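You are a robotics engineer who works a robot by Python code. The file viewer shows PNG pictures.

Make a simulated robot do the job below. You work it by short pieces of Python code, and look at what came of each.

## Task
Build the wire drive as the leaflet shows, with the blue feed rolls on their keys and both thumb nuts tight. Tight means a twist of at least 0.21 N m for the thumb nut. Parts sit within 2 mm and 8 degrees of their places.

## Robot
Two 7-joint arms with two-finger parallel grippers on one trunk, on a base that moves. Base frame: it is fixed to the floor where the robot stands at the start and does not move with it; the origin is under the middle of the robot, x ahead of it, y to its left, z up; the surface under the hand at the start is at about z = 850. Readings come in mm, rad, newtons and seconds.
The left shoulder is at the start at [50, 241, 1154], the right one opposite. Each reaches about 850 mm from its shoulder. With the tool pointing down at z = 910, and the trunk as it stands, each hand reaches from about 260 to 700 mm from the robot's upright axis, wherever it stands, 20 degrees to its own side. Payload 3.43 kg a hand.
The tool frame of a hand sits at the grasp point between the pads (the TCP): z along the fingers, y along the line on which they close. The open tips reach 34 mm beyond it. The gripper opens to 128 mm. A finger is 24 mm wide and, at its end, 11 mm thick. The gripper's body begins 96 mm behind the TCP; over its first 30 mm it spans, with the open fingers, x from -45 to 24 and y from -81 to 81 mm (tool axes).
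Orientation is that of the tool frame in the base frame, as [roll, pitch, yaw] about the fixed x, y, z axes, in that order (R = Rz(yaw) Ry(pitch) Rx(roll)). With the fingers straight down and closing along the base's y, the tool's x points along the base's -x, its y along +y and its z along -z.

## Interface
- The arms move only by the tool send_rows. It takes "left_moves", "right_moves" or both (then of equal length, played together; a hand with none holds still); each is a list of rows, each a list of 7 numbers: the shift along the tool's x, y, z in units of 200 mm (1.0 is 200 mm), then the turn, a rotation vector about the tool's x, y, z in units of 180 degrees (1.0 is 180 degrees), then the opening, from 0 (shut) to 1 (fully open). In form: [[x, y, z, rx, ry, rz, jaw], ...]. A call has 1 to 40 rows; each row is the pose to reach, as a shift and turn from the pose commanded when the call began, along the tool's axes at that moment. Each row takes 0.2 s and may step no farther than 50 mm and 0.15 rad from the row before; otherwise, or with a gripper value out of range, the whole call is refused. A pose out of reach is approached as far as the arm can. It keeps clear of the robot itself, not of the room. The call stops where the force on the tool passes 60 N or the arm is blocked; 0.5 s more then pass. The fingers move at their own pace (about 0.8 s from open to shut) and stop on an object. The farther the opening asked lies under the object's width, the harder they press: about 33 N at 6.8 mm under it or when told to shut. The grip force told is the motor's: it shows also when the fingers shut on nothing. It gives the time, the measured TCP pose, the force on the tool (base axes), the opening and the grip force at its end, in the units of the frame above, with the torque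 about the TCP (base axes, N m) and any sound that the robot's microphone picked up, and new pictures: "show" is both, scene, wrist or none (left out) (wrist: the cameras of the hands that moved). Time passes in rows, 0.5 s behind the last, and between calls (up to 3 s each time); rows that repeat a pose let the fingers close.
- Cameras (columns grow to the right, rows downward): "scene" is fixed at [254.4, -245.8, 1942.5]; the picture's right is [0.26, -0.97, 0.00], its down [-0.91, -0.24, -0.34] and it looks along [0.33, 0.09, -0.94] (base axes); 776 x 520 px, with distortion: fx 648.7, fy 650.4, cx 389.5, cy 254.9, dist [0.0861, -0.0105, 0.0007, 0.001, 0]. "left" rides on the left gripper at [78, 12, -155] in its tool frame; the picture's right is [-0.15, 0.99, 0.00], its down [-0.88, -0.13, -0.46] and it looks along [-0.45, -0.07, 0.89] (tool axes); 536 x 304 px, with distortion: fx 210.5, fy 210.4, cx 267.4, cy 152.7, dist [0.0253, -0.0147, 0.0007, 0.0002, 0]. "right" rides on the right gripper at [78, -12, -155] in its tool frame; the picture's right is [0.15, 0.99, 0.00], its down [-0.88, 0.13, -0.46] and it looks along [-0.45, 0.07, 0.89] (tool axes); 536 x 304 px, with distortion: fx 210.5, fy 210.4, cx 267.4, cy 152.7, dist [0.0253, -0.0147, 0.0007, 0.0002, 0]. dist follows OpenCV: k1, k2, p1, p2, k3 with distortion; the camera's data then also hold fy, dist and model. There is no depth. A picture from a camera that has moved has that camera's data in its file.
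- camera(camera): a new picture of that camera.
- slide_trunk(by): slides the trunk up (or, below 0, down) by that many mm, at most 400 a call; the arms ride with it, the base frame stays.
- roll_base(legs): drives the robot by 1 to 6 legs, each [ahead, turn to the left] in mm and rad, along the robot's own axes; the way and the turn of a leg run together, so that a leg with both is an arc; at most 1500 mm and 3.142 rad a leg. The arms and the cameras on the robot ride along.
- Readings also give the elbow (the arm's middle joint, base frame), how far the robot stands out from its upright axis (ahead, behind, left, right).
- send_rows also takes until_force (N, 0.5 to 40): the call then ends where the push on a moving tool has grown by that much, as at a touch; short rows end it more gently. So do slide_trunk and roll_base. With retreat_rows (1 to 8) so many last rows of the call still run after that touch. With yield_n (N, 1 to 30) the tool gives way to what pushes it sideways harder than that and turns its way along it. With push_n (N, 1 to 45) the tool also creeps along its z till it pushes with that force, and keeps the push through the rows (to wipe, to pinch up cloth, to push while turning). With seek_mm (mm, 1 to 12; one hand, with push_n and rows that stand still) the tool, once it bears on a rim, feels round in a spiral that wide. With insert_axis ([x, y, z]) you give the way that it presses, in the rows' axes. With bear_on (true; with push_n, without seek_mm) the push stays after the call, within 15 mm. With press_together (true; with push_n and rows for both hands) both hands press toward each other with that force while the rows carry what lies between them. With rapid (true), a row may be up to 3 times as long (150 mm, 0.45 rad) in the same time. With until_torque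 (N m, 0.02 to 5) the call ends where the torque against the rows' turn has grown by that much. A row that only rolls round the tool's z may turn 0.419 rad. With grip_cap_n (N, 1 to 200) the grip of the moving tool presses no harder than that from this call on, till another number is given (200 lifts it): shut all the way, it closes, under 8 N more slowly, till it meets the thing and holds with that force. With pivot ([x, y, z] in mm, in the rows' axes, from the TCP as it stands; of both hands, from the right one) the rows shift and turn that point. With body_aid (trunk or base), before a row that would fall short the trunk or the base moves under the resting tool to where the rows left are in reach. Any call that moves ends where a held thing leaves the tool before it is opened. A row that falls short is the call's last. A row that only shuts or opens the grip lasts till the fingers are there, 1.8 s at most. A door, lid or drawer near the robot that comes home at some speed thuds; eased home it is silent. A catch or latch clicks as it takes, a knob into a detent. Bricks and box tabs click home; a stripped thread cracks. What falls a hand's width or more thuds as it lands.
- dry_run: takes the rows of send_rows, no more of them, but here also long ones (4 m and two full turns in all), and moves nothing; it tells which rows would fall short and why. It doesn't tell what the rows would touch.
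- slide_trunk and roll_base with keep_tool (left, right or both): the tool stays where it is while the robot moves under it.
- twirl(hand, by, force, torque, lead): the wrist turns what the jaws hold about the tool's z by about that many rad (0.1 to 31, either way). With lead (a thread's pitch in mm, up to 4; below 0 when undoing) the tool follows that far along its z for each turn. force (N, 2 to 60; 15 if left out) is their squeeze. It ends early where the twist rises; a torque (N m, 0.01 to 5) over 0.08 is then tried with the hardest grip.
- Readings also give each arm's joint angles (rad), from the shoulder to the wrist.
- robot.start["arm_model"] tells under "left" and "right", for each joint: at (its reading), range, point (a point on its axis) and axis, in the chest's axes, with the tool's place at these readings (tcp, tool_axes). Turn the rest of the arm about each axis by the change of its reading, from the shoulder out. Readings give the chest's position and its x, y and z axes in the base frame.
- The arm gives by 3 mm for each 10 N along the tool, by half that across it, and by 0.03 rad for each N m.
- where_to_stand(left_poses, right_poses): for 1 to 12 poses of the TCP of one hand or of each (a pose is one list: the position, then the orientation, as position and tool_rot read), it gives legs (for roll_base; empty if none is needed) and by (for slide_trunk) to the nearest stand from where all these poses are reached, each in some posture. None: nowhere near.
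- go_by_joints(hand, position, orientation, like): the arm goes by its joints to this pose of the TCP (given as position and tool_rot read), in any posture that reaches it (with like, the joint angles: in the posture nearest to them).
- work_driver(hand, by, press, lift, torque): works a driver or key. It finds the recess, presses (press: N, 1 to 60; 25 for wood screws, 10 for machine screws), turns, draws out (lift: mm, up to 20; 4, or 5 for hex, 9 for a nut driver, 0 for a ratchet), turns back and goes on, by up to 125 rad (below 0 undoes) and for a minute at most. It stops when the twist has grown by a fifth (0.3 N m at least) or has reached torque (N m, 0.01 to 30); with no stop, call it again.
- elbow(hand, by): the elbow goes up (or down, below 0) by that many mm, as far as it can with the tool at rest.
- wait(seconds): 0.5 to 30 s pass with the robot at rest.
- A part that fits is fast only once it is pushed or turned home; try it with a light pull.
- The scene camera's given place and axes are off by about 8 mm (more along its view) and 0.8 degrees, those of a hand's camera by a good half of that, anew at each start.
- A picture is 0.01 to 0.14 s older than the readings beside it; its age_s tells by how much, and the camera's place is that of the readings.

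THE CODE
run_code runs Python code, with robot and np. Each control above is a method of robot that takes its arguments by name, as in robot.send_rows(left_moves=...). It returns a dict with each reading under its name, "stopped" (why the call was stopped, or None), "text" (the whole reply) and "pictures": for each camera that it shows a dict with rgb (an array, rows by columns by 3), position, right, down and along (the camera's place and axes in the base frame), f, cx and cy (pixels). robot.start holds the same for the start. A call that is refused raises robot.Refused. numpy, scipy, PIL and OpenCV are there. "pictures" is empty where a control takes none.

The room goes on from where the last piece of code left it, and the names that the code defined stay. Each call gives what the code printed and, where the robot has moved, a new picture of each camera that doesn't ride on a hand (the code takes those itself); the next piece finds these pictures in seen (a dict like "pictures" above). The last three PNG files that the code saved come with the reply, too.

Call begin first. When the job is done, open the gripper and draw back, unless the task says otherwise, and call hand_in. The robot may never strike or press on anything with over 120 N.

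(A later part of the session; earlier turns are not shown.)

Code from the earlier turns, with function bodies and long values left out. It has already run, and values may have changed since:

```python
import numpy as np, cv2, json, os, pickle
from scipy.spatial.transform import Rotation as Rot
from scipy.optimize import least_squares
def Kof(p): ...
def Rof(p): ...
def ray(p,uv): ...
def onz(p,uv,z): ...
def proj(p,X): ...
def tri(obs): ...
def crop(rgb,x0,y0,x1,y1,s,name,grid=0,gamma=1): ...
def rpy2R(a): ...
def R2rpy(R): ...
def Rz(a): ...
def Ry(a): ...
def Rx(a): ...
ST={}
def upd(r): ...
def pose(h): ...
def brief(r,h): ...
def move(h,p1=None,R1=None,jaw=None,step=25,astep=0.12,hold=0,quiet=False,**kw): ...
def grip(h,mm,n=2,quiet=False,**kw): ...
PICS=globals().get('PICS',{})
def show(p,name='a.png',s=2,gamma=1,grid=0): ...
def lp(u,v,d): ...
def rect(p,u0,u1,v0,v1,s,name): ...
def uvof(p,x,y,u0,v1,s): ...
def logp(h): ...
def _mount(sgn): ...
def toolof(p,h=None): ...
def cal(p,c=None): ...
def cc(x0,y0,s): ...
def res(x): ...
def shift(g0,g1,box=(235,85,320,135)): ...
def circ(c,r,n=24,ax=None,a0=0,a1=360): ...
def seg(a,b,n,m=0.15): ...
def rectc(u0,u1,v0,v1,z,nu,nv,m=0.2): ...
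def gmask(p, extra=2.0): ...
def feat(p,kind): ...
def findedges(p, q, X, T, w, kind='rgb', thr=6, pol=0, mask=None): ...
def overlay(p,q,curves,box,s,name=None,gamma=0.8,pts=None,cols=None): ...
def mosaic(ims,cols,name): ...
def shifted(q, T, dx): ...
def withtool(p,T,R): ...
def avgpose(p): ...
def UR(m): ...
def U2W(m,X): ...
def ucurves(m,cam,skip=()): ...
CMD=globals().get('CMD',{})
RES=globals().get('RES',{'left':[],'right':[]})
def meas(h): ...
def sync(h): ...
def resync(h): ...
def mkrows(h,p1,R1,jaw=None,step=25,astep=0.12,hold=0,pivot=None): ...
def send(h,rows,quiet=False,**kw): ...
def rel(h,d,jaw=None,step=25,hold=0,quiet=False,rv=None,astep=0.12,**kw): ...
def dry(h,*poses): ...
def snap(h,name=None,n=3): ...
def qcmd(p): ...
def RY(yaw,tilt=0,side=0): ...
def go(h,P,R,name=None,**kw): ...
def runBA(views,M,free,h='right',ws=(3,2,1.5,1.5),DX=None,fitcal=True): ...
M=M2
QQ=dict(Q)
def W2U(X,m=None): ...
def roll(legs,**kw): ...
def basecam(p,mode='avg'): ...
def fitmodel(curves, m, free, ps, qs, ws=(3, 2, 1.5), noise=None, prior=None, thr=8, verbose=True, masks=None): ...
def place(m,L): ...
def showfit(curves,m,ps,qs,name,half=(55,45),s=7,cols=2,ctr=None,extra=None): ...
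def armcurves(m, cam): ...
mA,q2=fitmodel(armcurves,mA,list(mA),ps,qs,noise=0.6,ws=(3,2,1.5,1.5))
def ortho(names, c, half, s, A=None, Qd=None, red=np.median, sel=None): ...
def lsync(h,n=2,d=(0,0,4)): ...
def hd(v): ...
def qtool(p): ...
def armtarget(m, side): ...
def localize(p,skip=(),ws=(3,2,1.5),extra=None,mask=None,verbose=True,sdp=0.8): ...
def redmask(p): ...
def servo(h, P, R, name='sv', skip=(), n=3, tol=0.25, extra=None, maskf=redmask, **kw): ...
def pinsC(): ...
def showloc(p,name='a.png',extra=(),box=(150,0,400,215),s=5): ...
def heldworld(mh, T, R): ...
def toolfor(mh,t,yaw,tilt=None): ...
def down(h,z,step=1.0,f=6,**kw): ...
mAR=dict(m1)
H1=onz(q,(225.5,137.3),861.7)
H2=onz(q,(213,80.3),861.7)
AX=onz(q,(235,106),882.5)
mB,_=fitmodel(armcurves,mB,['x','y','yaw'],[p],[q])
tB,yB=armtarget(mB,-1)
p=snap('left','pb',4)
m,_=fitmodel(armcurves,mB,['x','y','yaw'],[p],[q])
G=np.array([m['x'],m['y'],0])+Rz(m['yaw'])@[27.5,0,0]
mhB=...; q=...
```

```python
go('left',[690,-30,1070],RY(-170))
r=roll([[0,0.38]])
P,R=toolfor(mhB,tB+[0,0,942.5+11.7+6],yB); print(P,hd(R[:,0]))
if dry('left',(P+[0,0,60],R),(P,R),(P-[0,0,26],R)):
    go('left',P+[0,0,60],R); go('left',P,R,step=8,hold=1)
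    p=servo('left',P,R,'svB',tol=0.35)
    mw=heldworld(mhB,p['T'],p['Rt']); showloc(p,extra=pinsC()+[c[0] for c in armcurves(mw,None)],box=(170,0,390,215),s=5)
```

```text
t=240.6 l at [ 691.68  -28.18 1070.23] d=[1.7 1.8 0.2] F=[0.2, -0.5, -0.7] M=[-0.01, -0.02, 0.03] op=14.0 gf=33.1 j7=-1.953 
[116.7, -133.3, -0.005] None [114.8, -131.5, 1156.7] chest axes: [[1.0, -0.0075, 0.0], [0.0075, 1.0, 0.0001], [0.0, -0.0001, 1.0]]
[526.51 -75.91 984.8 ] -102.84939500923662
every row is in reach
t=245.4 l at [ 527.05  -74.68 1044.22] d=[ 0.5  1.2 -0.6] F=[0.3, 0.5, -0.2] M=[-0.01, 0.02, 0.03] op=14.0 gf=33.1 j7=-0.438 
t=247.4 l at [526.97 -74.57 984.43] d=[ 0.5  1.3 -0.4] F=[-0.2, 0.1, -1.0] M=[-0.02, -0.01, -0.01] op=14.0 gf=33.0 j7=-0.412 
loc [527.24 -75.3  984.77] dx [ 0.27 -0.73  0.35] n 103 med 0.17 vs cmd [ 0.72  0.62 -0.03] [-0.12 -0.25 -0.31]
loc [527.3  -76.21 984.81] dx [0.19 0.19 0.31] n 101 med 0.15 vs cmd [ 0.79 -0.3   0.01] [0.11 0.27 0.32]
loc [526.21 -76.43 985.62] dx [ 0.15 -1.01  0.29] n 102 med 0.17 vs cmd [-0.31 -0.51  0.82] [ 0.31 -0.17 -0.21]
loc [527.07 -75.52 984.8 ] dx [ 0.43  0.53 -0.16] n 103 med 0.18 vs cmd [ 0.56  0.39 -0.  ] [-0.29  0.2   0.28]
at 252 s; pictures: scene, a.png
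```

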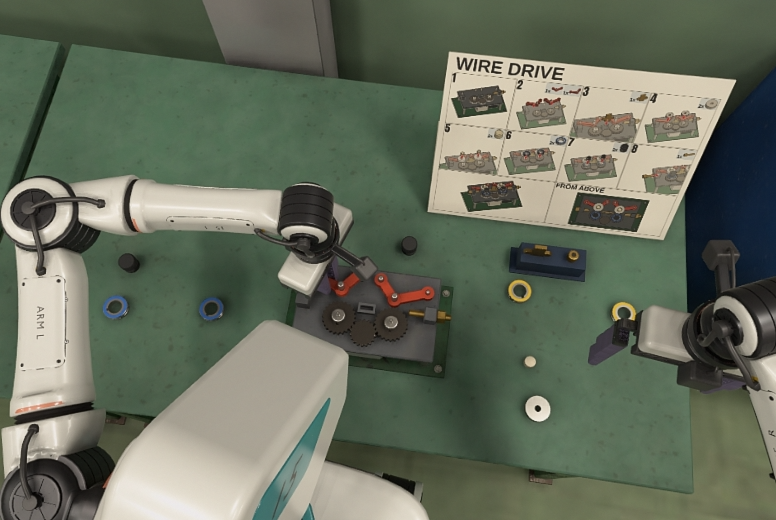

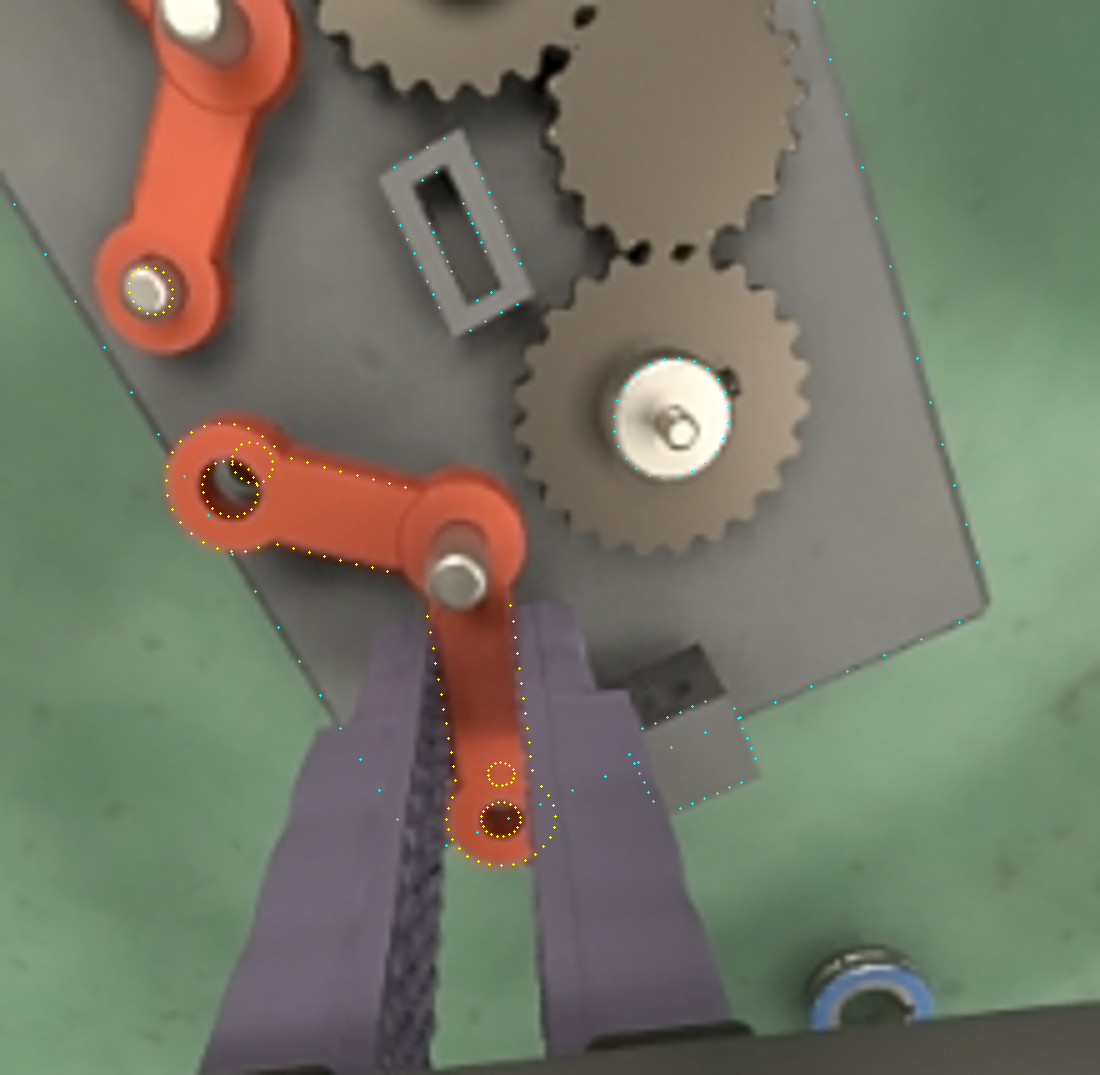

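```python
lib9=r'''
def servo(h,P,R,name='sv',skip=(),n=3,tol=0.3,extra=None,maskf=redmask,up=4,**kw):
    # bring the picture-localised tool pose to P,R with falling gain; afterwards CMD reads P,R
    P=np.array(P,float)
    for i in range(n+1):
        p=snap(h,name,3); T,Rt=localize(p,skip,extra=extra,mask=maskf(p) if maskf else None,verbose=False)
        rv=Rot.from_matrix(Rt@R.T).as_rotvec(); e=T-P; print('  servo err',e,np.degrees(rv))
        if (np.linalg.norm(e[:2])<tol and abs(e[2])<0.7 and np.degrees(np.linalg.norm(rv))<0.3) or i==n: break
        g=(0.9 if np.linalg.norm(e)>1.5 else 0.55)
        CMD[h]=(P+g*e,Rot.from_rotvec(rv*0.5).as_matrix()@R); RES[h]=[]
        move(h,P+[0,0,up],R,quiet=True,step=5); move(h,P,R,quiet=True,step=2,hold=1)
    CMD[h]=(np.r_[P[:2],T[2]],R); RES[h]=[]
    return p
def down(h,z,step=1.0,f=6,**kw):
    P,R=CMD[h]; return move(h,[P[0],P[1],z],R,step=step,until_force=f,**kw)
'''
open('lib9.py','w').write(lib9); exec(lib9)
CMD['left']=(P,R)
p=servo('left',P,R,'svB')
r=down('left',955,1.0,7)
p=snap('left','svB2'); localize(p,mask=redmask(p)); mw=heldworld(mhB,p['T'],p['Rt']); showloc(p,extra=pinsC()+[c[0] for c in armcurves(mw,None)],box=(190,60,330,200),s=6)
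```

```text
servo err [0.56 0.4  0.01] [-0.29  0.2   0.29]
  servo err [ 0.67  0.47 -0.58] [-0.38  0.22  0.26]
  servo err [-0.87  0.09 -0.08] [-0.27 -0.31 -0.22]
  servo err [-0.71 -0.18 -0.17] [ 0.23 -0.11 -0.17]
t=261.7 l at [526.02 -75.38 960.97] d=[-0.5  0.5  6. ] F=[0.7, 0.5, 0.4] M=[-0.07, -0.01, -0.01] op=14.0 gf=32.7 j7=-0.401 LINE stopped in row 28 (left hand): the force on the tool changed by as much as was asked; the commanded pose now lies on the row's line, as far along as the tool got
loc [526.56 -76.02 961.42] dx [ 0.54 -0.64  0.45] n 105 med 0.22 vs cmd [ 0.05 -0.11  0.45] [ 0.03 -0.05  0.05]
at 262 s; pictures: scene, a.png
```

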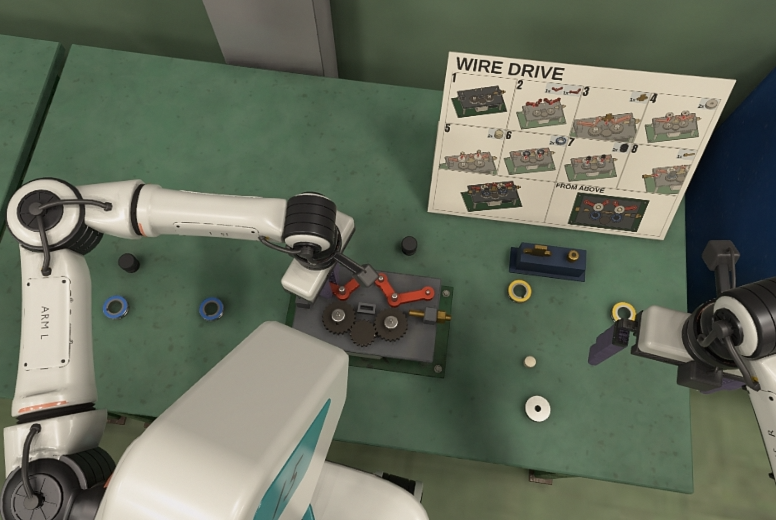

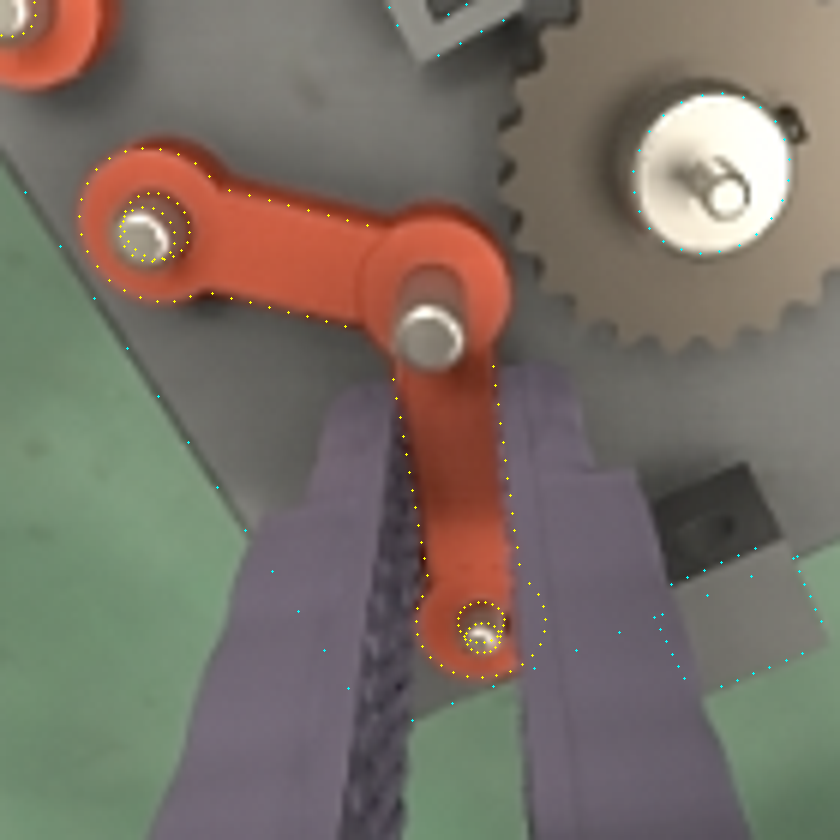

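```python
r=down('left',954,0.8,12)
grip('left',21,2)
rel('left',[0,0,25],step=6); rel('left',[0,0,25],jaw=128)
KV=[]
for n,Pu,R in [('k0',[-75,-15,1000],RY(-90)),('k1',[-42,20,1000],RY(-174)),('k2',[42,20,1000],RY(-174)),('k3',[0,-20,1000],RY(-174)),('k4',[0,-20,1000],RY(-90))]:
    P=U2W(M,Pu)
    if dry('left',(P,R)):
        p=go('left',P,R,n,hold=1,quiet=True); localize(p,mask=redmask(p)); QQ[n]=p['q']; KV.append(n)
ps=[PICS[n] for n in KV]
mAL,_=fitmodel(armcurves,dict(mB,x=tB[0],y=tB[1],z=936.4,yaw=yB,rx=0,ry=0),['x','y','z','yaw','rx','ry'],ps,[p['q'] for p in ps])
print(W2U([mAL['x'],mAL['y'],mAL['z']]))
ims=[]
for p in ps:
    u=proj(p['q'],U2W(M,[0,-20,945])).round().astype(int); ims.append(crop(p['rgb'],u[0]-80,max(0,u[1]-50),u[0]+80,u[1]+50,5,None,gamma=0.7))
mosaic(ims[1:],2,'a.png')
```

```text
t=264.1 l at [526.01 -75.28 960.97] d=[-0.5  0.6  7. ] F=[1.4, 0.5, 1.0] M=[-0.01, -0.05, 0.01] op=14.0 gf=32.4 j7=-0.401 LINE stopped in row 9 (left hand): the force on the tool changed by as much as was asked; the commanded pose now lies on the row's line, as far along as the tool got
t=264.9 l at [525.6  -75.64 960.48] d=[-0.9  0.3 -0.5] F=[0.1, -0.1, 0.3] M=[0.0, 0.01, -0.02] op=20.9 gf=0.0 j7=-0.4 
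t=266.1 l at [524.9  -76.55 986.05] d=[-1.6 -0.6  0.1] F=[0.2, 0.3, 0.1] M=[0.0, 0.0, 0.01] op=20.9 gf=0.0 j7=-0.407 
t=267.1 l at [ 526.15  -76.43 1011.62] d=[-0.4 -0.5  0.7] F=[0.3, 0.0, -0.4] M=[-0.01, 0.04, -0.01] op=128.1 gf=0.0 j7=-0.417 
every row is in reach
loc [ 481.16  -74.56 1000.01] dx [ 0.4   1.04 -0.39] n 131 med 0.17 vs cmd [-0.61 -0.87  0.01] [0.01 0.04 0.05]
every row is in reach
loc [ 520.09 -103.03  999.77] dx [-0.09 -0.12 -0.44] n 163 med 0.17 vs cmd [-0.07 -0.35 -0.23] [0.35 0.03 0.04]
every row is in reach
loc [ 528.95 -186.86  999.3 ] dx [ 0.3  -0.43 -1.05] n 171 med 0.17 vs cmd [-0.35 -0.68 -0.7 ] [0.36 0.06 0.18]
every row is in reach
loc [ 485.35 -149.37  998.94] dx [ 0.14 -0.06 -1.01] n 140 med 0.26 vs cmd [ 0.38 -0.59 -1.06] [ 0.2  -0.15  0.16]
every row is in reach
loc [ 484.47 -149.    999.58] dx [0.51 0.03 0.31] n 161 med 0.14 vs cmd [-0.5  -0.21 -0.42] [0.19 0.2  0.09]
x=520.24±0.08 y=-102.42±0.07 z=934.60±0.28 yaw=77.26±0.10 rx=-4.77±0.49 ry=-2.21±0.27 | n 460 med 0.18
[-42.25  20.11 934.6 ]
at 276 s; pictures: scene, a.png
```

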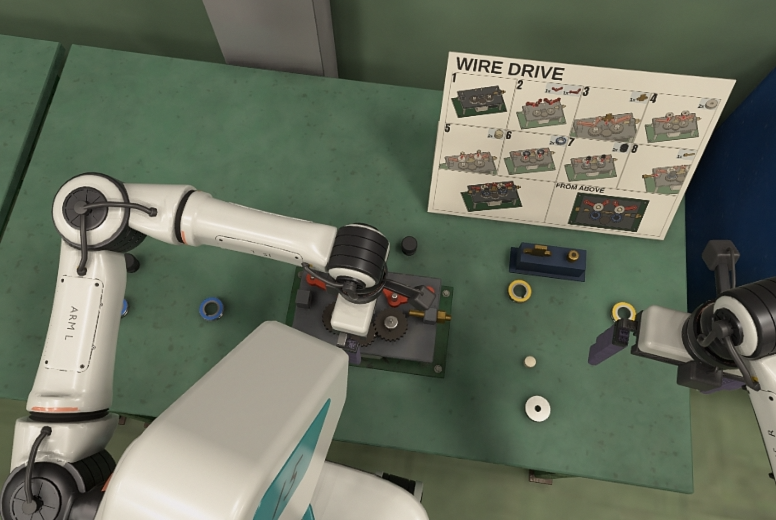

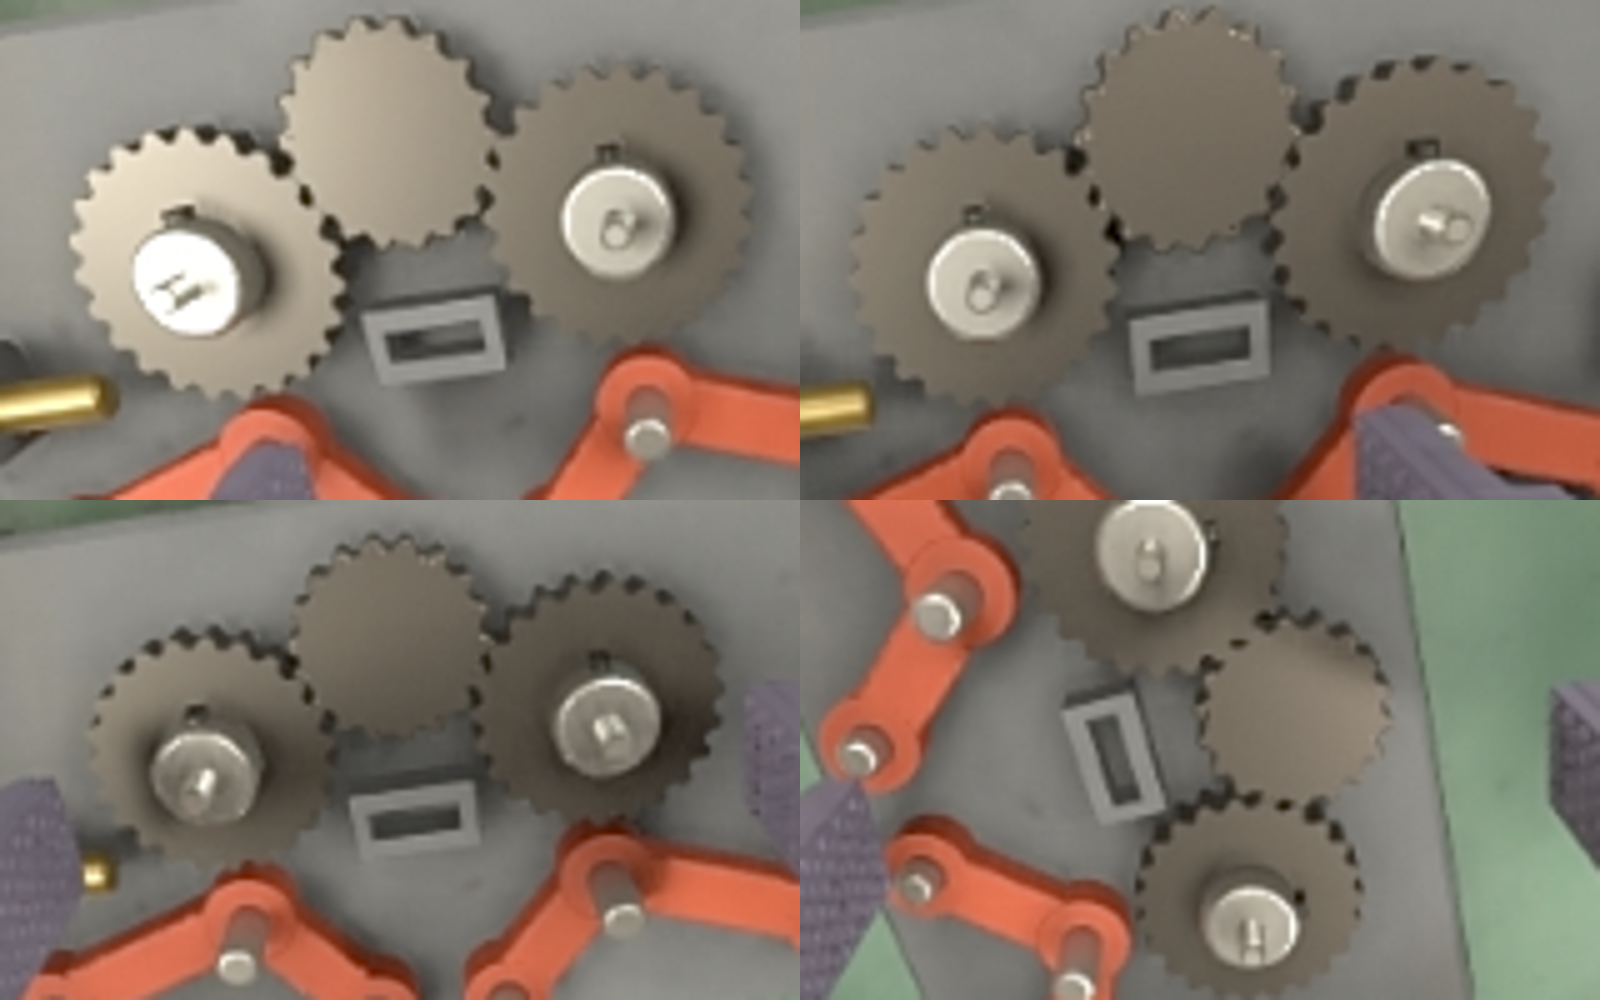

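```python
def holes(m,cam): return armcurves(m,cam)[:2]
for m_ in (dict(mAL,rx=0,ry=0,z=936.4),mAR):
    for k in (0,1):
        c0=holes(m_,None)[k][0].mean(0)
        def hc(m,cam,k=k): return [(*circ((m['x'],m['y'],m['z']),[3.83,4.61][k],24),'r',1)]
        mm,_=fitmodel(hc,dict(x=c0[0],y=c0[1],z=936.4),['x','y','z'],ps,[p['q'] for p in ps],ws=(1.5,1.5),verbose=False); print(k,W2U([mm['x'],mm['y'],mm['z']]))
ims=[]
for z in (955.5,957,958.5):
    ims+= [ortho(KV,(s*42.2,20.3,z),(10,10),15,red=np.mean) for s in(-1,1)]
for z in (941,943,945):
    ims+= [ortho(['k1','k2','k3','k4','k0','l0','l1','l2','l14','b5','b6','b7','c5'],(s*42.1,-31,z),(10,10),15,red=np.mean) for s in(-1,1)]
mosaic(ims,4,'a.png')
```

```text
0 [-94.3   38.22 936.57]
1 [-16.17  50.09 936.3 ]
0 [ 94.24  37.89 936.96]
1 [ 16.32  49.97 936.41]
at 276 s; pictures: a.png
```

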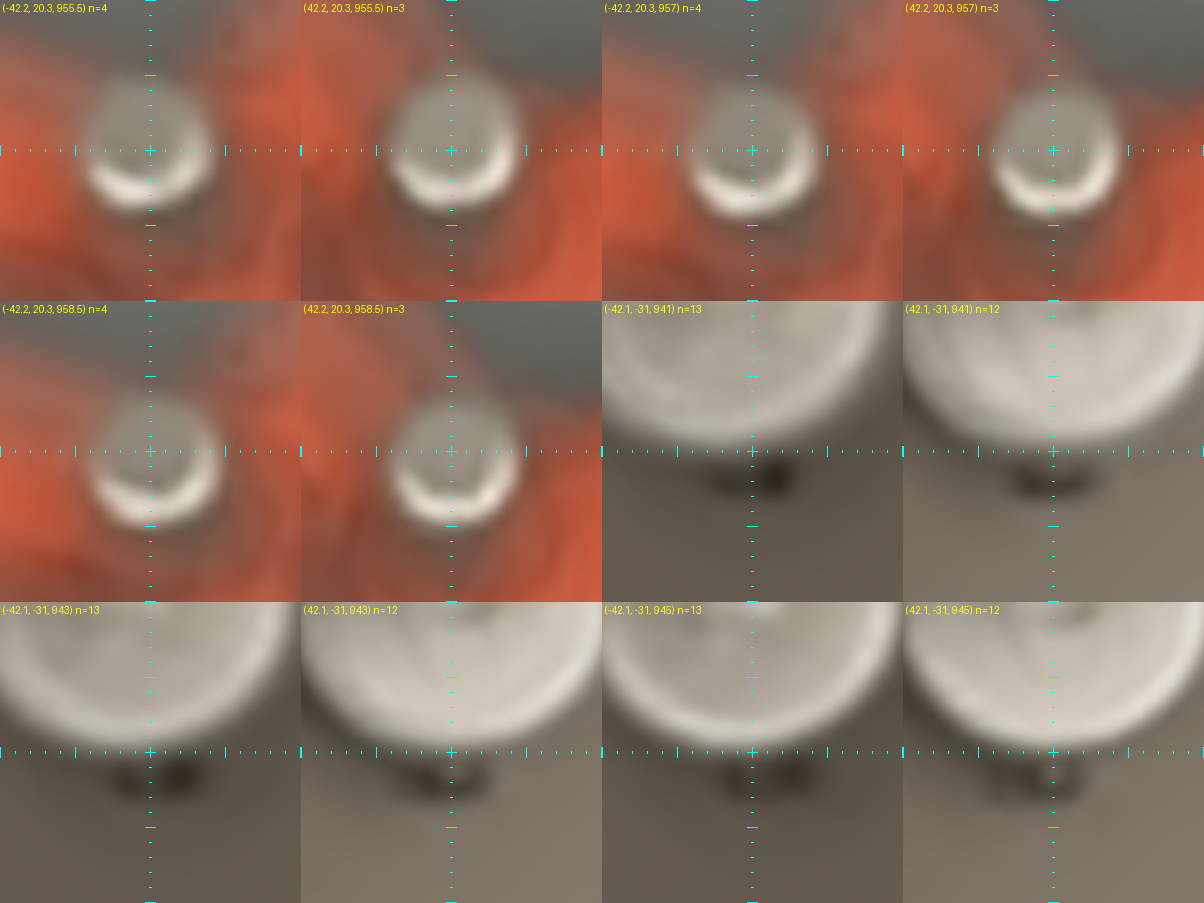

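```python
go('left',[500,-60,1080],RY(-70),quiet=True); go('left',[470,120,1100],RY(-40),quiet=True)
print(CMD['right'][0])
go('right',[580,-440,1080],RY(-40),quiet=True)
HV=[]
for n,P,R in [('h0',[660,-400,1010],RY(-83)),('h1',[660,-470,1000],RY(-83)),('h2',[640,-420,990],RY(7,45)),('h3',[660,-420,1010],RY(80)),('h4',[660,-360,1000],RY(80))]:
    if dry('right',(P,R)): go('right',P,R,n,hold=1,quiet=True); HV.append(n)
ims=[]
for n in HV:
    q=basecam(PICS[n])[0]; u=proj(q,[690,-428,895]).round().astype(int); b=np.maximum(u-[65,60],0); print(n,b)
    ims.append(crop(PICS[n]['rgb'],b[0],b[1],b[0]+130,b[1]+120,4,None,gamma=0.7))
mosaic(ims,3,'a.png')
```

```text
[ 472.89 -534.12 1129.14]
every row is in reach
every row is in reach
every row is in reach
every row is in reach
every row is in reach
h0 [184  23]
h1 [171  79]
h2 [210  81]
h3 [226  58]
h4 [224 103]
at 293 s; pictures: scene, a.png
```

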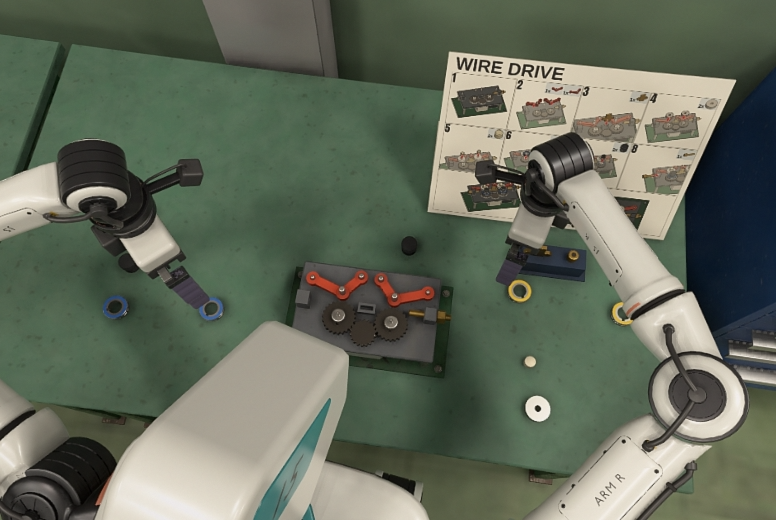

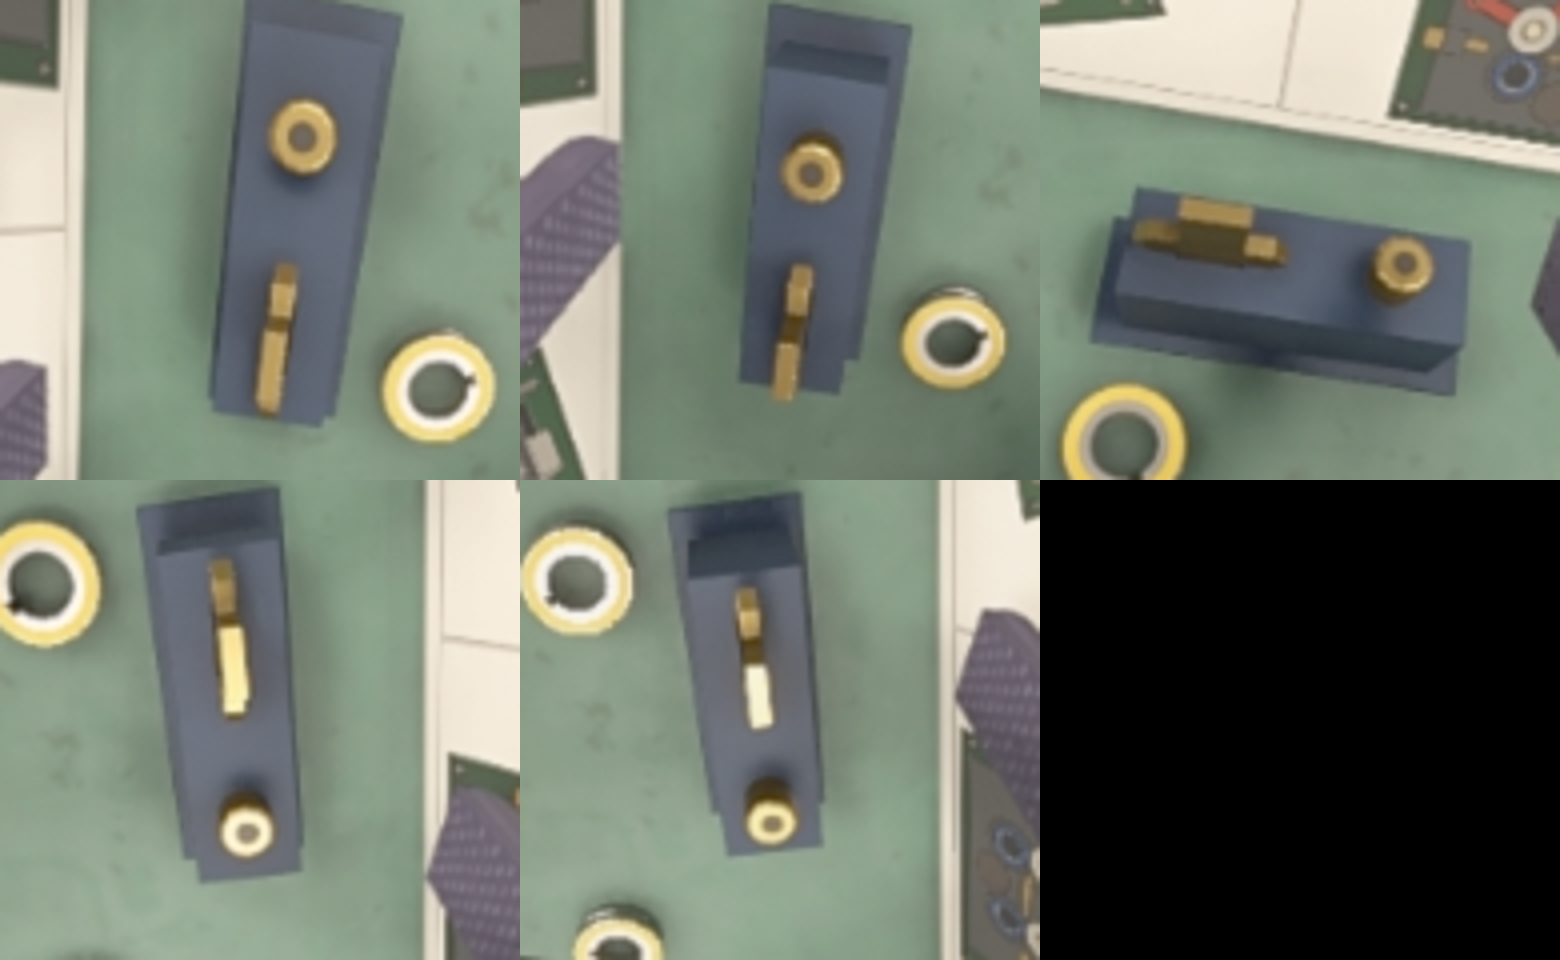

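```python
offs={'h0':(184,23),'h1':(171,79),'h2':(210,81),'h3':(226,58),'h4':(224,103)}
OH={'h0':dict(inl=(302,137),tab=(272,371),wR=(287,266),FR=(247,20),NR=(390,44),NL=(322,426),FL=(213,411)),
'h1':dict(inl=(292,174),tab=(267,371),wR=(280,266),FR=(248,66),NR=(366,84),NL=(319,393),FL=(221,383)),
'h2':dict(inl=(366,263),tab=(176,211),wL=(94,232),wR=(246,250),FL=(95,188),FR=(430,240),NR=(424,345),NL=(77,294)),
'h3':dict(inl=(247,353),tab=(234,190),wL=(220,82),NL=(159,75),FL=(280,59),FR=(302,390),NR=(201,402)),
'h4':dict(inl=(252,343),tab=(238,216),wL=(227,110),NL=(169,98),FL=(281,86),FR=(303,365),NR=(208,376))}
def pointBA(OH,offs,s):
    vs=list(OH); ks=sorted({k for v in OH.values() for k in v}); qb={v:basecam(PICS[v])[0] for v in vs}
    uv={v:{k:cc(*offs[v],s)(*u) for k,u in OH[v].items()} for v in vs}
    X0=np.array([tri([(qb[v],uv[v][k]) for v in vs if k in uv[v]])[0] for k in ks])
    def cam(v,x): q=dict(qb[v]); i=vs.index(v); q['position']=q['position']+x[3*i:3*i+3]; return q
    def f(x):
        X=dict(zip(ks,x[3*len(vs):].reshape(-1,3)))
        return np.r_[np.concatenate([(proj(cam(v,x),X[k])-u)/0.3 for v in vs for k,u in uv[v].items()]),x[:3*len(vs)]/0.55]
    s_=least_squares(f,np.r_[np.zeros(3*len(vs)),X0.ravel()],loss='soft_l1'); print('rms',np.std(s_.fun)*.3)
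    return dict(zip(ks,s_.x[3*len(vs):].reshape(-1,3))),{v:cam(v,s_.x) for v in vs}
HP,QH=pointBA(OH,offs,4)
for k,v in HP.items(): print(k,v)
print(hd(HP['FR']+HP['NR']-HP['FL']-HP['NL']),hd(HP['wR']-HP['wL']),np.linalg.norm(HP['wR']-HP['wL']))
def holdcurves(m,cam):
    L=[(k,'rgb',0) for k in rectc(-m['a'],m['a'],-m['b'],m['b'],0,30,10,0.08)]
    return place(m,L)
c_=(HP['FR']+HP['NR']+HP['FL']+HP['NL'])/4
ps=[PICS[n] for n in HV]; qs=[QH[n] for n in HV]
mH,qs=fitmodel(holdcurves,dict(x=c_[0],y=c_[1],z=c_[2],yaw=hd(HP['FR']+HP['NR']-HP['FL']-HP['NL']),a=55,b=17),['x','y','z','yaw','a','b'],ps,qs,ws=(2,1.5,1.5),noise=0.4,thr=4)
def tabcurves(m,cam): return place(m,[(k,'rgb',0) for k in rectc(-m['a'],m['a'],-m['b'],m['b'],0,10,3,0.2)])
mT,_=fitmodel(tabcurves,dict(x=HP['tab'][0],y=HP['tab'][1],z=HP['tab'][2],yaw=mH['yaw'],a=10,b=3),['x','y','z','yaw','a','b'],ps,qs,ws=(1.5,1.5))
def inlcurves(m,cam): return place(m,[(circ((0,0,0),m['r1'],16),'y',1)])
mI,_=fitmodel(inlcurves,dict(x=HP['inl'][0],y=HP['inl'][1],z=HP['inl'][2],r1=3.2),['x','y','z','r1'],ps,qs,ws=(1.5,1.5))
showfit(lambda m,c:holdcurves(mH,c)+tabcurves(mT,c)+inlcurves(mI,c),None,ps,qs,'a.png',half=(65,60),s=4,cols=3,ctr=c_)
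```

```text
rms 0.32338625339684485
FL [ 693.27 -372.66  895.55]
FR [ 705.67 -481.88  894.6 ]
NL [ 658.26 -376.57  893.56]
NR [ 670.18 -486.07  894.2 ]
inl [ 684.97 -459.2   911.32]
tab [ 678.34 -401.43  927.81]
wL [ 675.91 -377.71  902.12]
wR [ 682.23 -424.28  901.43]
-83.65844582976493 -82.27293263984458 46.99995756372143
x=681.78±0.19 y=-429.23±0.19 z=895.41±0.53 yaw=-83.72±0.08 a=55.08±0.12 b=18.16±0.05 | n 329 med 0.16
x=678.52±0.06 y=-401.42±0.09 z=927.53±0.19 yaw=-82.13±0.79 a=10.13±0.09 b=3.02±0.05 | n 127 med 0.17
x=684.91±0.09 y=-459.18±0.08 z=911.42±0.23 r1=3.32±0.06 | n 79 med 0.14
at 293 s; pictures: a.png
```

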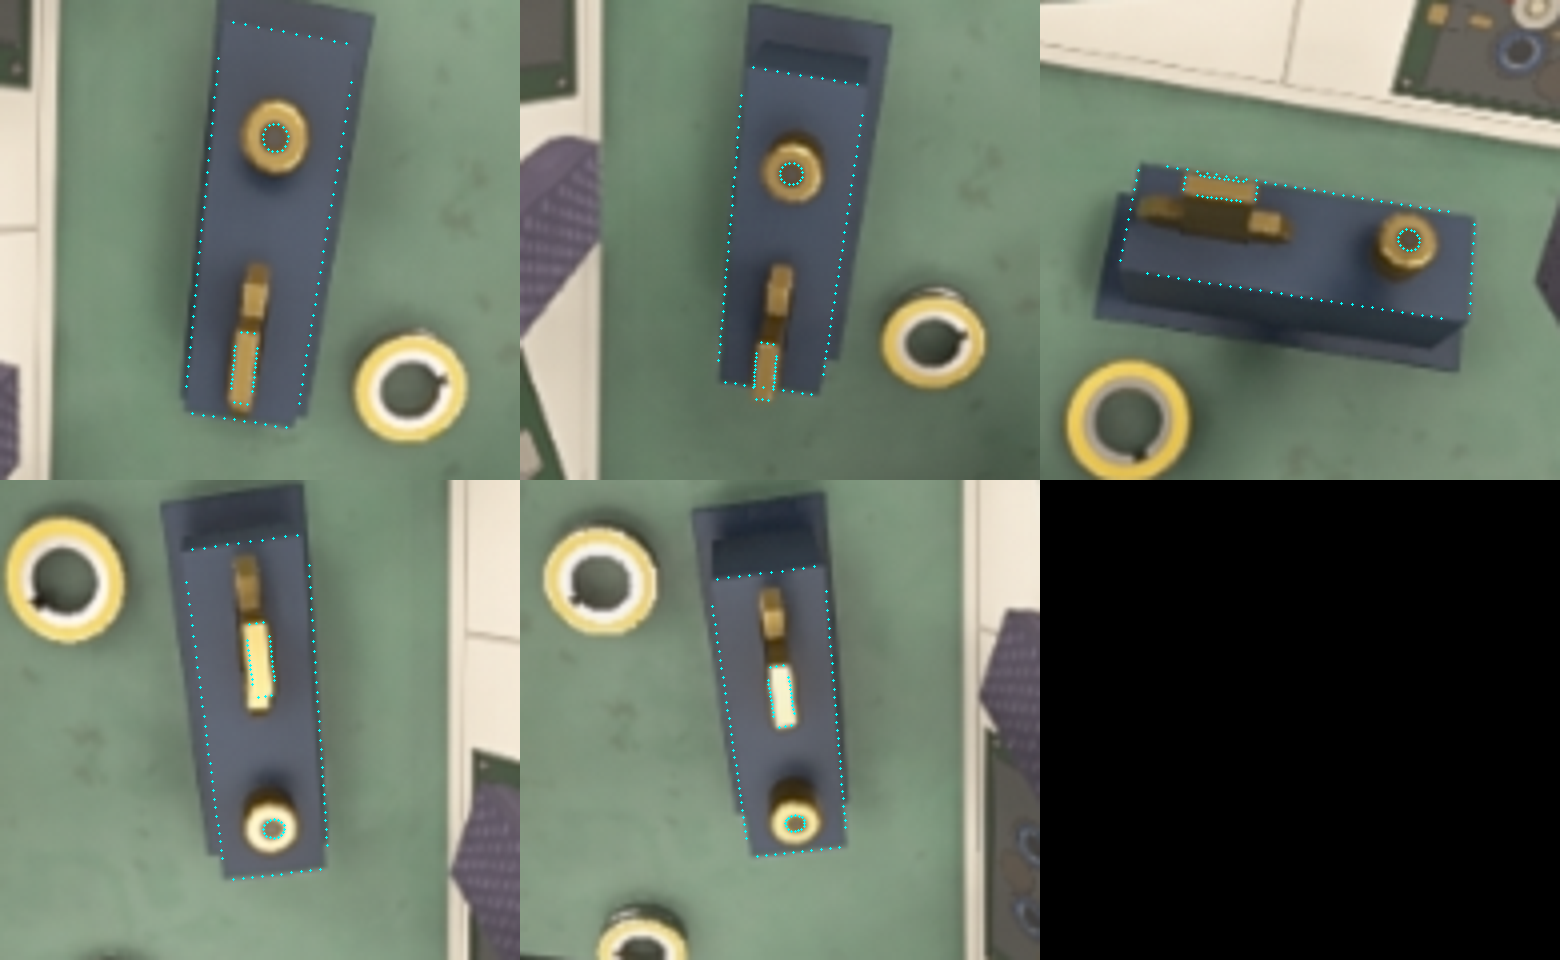

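```python
Rg=RY(mH['yaw']+180); Gg=np.array([678.6,-401.4,0])
go('right',Gg+[0,0,1010],Rg,jaw=24)
go('right',Gg+[0,0,972],Rg,step=10)
lsync('right')
p=snap('right','pg',4); q=qcmd(p)
def allhold(m,cam):
    d=np.array([m['dx'],m['dy'],m['dz']]); return [(X+d,T,k,pl) for X,T,k,pl in holdcurves(mH,cam)+tabcurves(dict(mT,yaw=mH['yaw']),cam)+inlcurves(mI,cam)]
d,_=fitmodel(allhold,dict(dx=0,dy=0,dz=0),['dx','dy','dz'],[p],[q],prior=dict(dz=0.4),thr=4)
showfit(allhold,d,[p],[q],'a.png',half=(55,75),s=6)
```

```text
t=293.9 r at [ 678.95 -402.25 1009.37] d=[ 0.3 -0.9 -0.6] F=[0.6, 0.0, -0.1] M=[-0.03, -0.01, 0.02] op=23.7 gf=0.0 j7=-1.154 
t=295.1 r at [ 677.74 -400.94  971.16] d=[-0.9  0.5 -0.8] F=[0.8, 0.9, 0.5] M=[-0.02, 0.0, -0.01] op=23.7 gf=0.1 j7=-1.136 
lsync [ 0.15 -0.11 -0.89 -0.04 -0.07  0.17]
dx=-0.25±0.07 dy=-0.78±0.15 dz=-0.20±0.30 | n 74 med 0.14
at 297 s; pictures: scene, a.png
```

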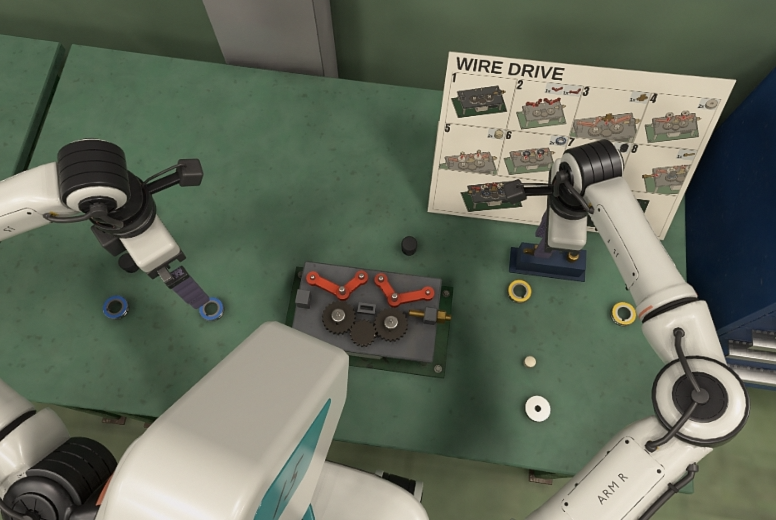

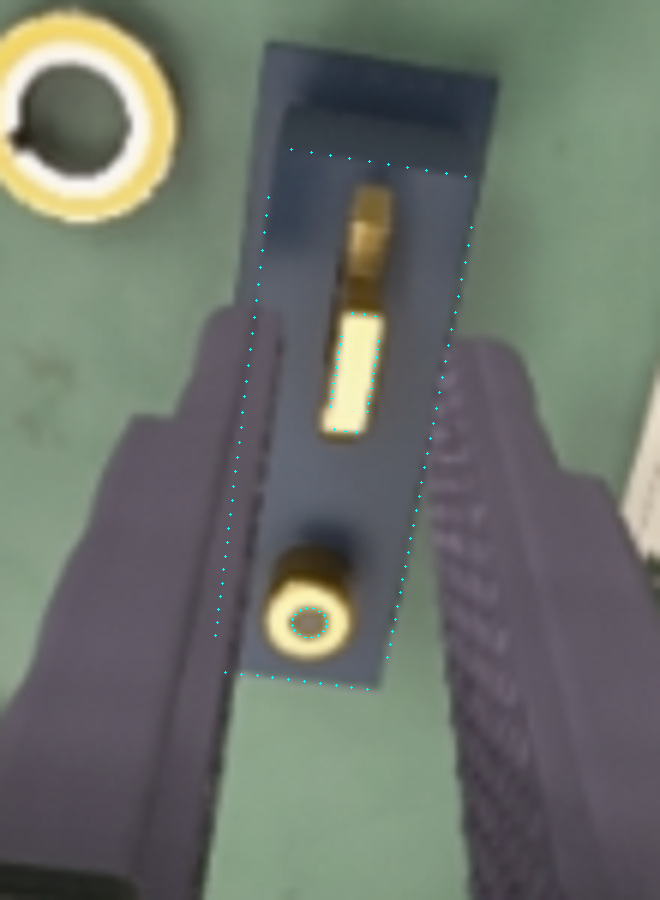

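```python
G2=Gg+[d['dx'],d['dy'],0]
r=go('right',G2+[0,0,944],Rg,step=3,until_force=4)
if not r['stopped']:
    grip('right',8,1); grip('right',0,2)
    p1=snap('right','pg1',4)
    r=rel('right',[0,0,25],step=2,until_force=12)
    if not r['stopped']:
        rel('right',[0,0,50])
    p2=snap('right','pg2',4); q=qtool(p2)
    mhG,_=fitmodel(tabcurves,dict(mT,x=0,y=0,z=927.5-944,yaw=0),['x','y'],[p2],[q],masks=[np.zeros((304,536),bool)],ws=(2,1.5))
    showfit(tabcurves,mhG,[p1,p2],[q,q],'a.png',half=(40,55),s=7)
```

```text
t=299.4 r at [ 677.5  -402.26  945.37] d=[-0.9 -0.1  1.4] F=[0.3, -1.2, -0.7] M=[-0.03, -0.01, -0.02] op=23.7 gf=0.0 j7=-1.133 
t=300.0 r at [ 677.51 -402.41  945.37] d=[-0.8 -0.2  1.4] F=[0.0, 0.5, -1.1] M=[-0.01, -0.03, -0.01] op=7.4 gf=0.0 j7=-1.134 
t=300.8 r at [ 677.6  -402.36  945.32] d=[-0.7 -0.2  1.3] F=[-0.1, 0.1, 0.1] M=[-0.02, 0.02, 0.01] op=4.8 gf=32.9 j7=-1.133 
t=303.7 r at [ 678.47 -401.81  969.28] d=[0.1 0.4 0.3] F=[0.0, -0.2, 0.0] M=[0.02, 0.0, 0.0] op=4.8 gf=33.1 j7=-1.14 
t=304.6 r at [ 677.65 -402.41 1020.81] d=[-0.7 -0.2  1.8] F=[0.0, 0.5, -0.8] M=[0.01, 0.01, 0.04] op=4.8 gf=32.5 j7=-1.161 
x=0.28±0.18 y=0.42±0.10 | n 17 med 0.09
at 305 s; pictures: scene, a.png
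```

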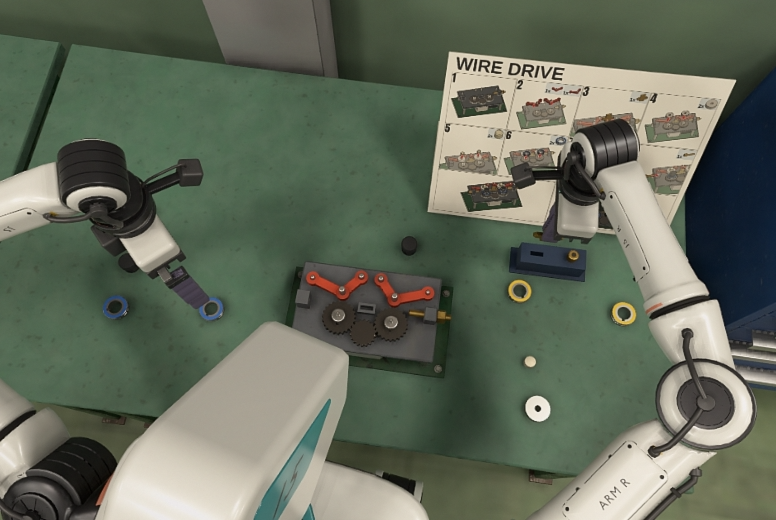

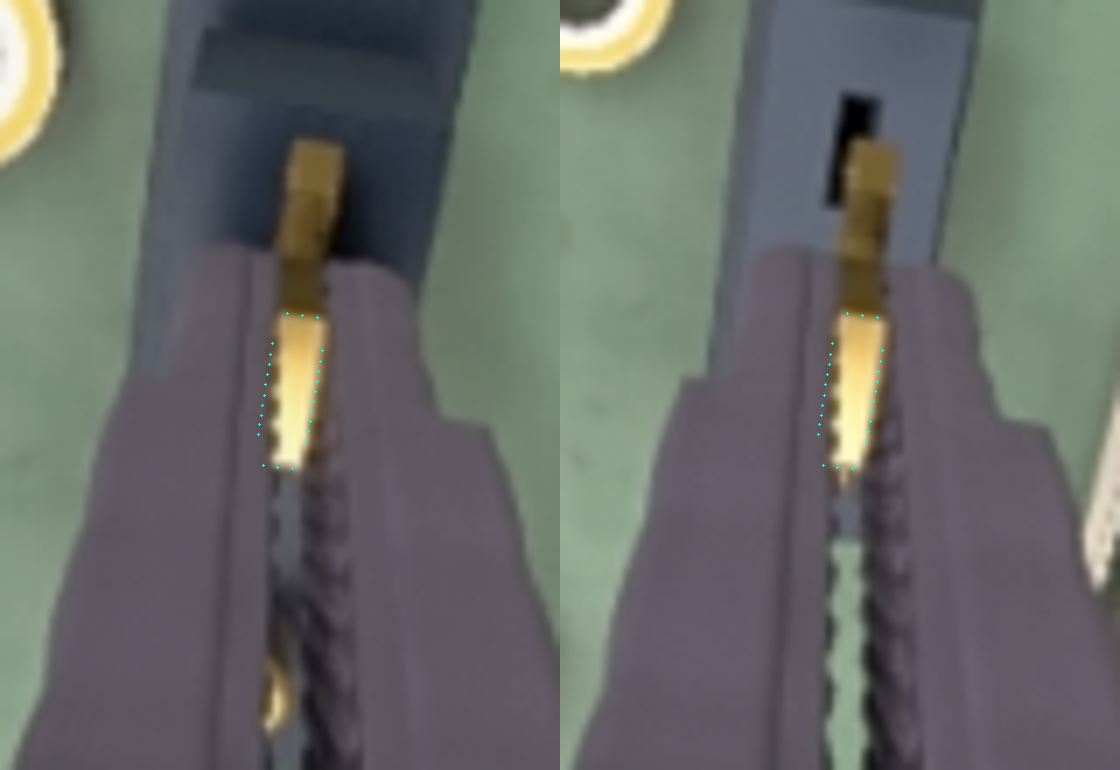

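```python
mhG=dict(mT,x=0.15,y=0,z=-17.0,yaw=0)
Rg=RY(M['yaw']+90); P,R=toolfor(mhG,U2W(M,[0,0,1006-17]),M['yaw']+90); print(P)
if dry('right',(P+[0,0,50],R),(P,R),(P-[0,0,25],R)):
    go('right',[600,-300,1060],R,quiet=True); go('right',P+[0,0,40],R); go('right',P,R,step=8,hold=1)
    p=servo('right',P,R,'svG',skip=('slot',))
    showloc(p,extra=[c[0] for c in tabcurves(heldworld(mhG,p['T'],p['Rt']),None)],box=(170,0,390,215),s=5)
```

```text
[ 504.87 -146.76 1006.  ]
every row is in reach
t=308.2 r at [ 504.02 -146.4  1045.75] d=[-0.8  0.4 -0.2] F=[-0.1, -0.2, -0.2] M=[0.0, 0.04, -0.01] op=4.8 gf=33.4 j7=-0.347 
t=309.5 r at [ 505.11 -146.05 1006.74] d=[0.2 0.7 0.7] F=[0.3, 0.5, -0.5] M=[0.01, -0.03, -0.01] op=4.8 gf=33.2 j7=-0.323 
  servo err [ 0.04 -0.32  0.76] [0.2  0.13 0.02]
  servo err [0.36 0.52 0.41] [-0.24 -0.07  0.07]
  servo err [ 0.5   0.42 -0.02] [-0.2  -0.06  0.06]
  servo err [ 0.14  0.2  -0.31] [0.21 0.1  0.09]
at 313 s; pictures: scene, a.png
```

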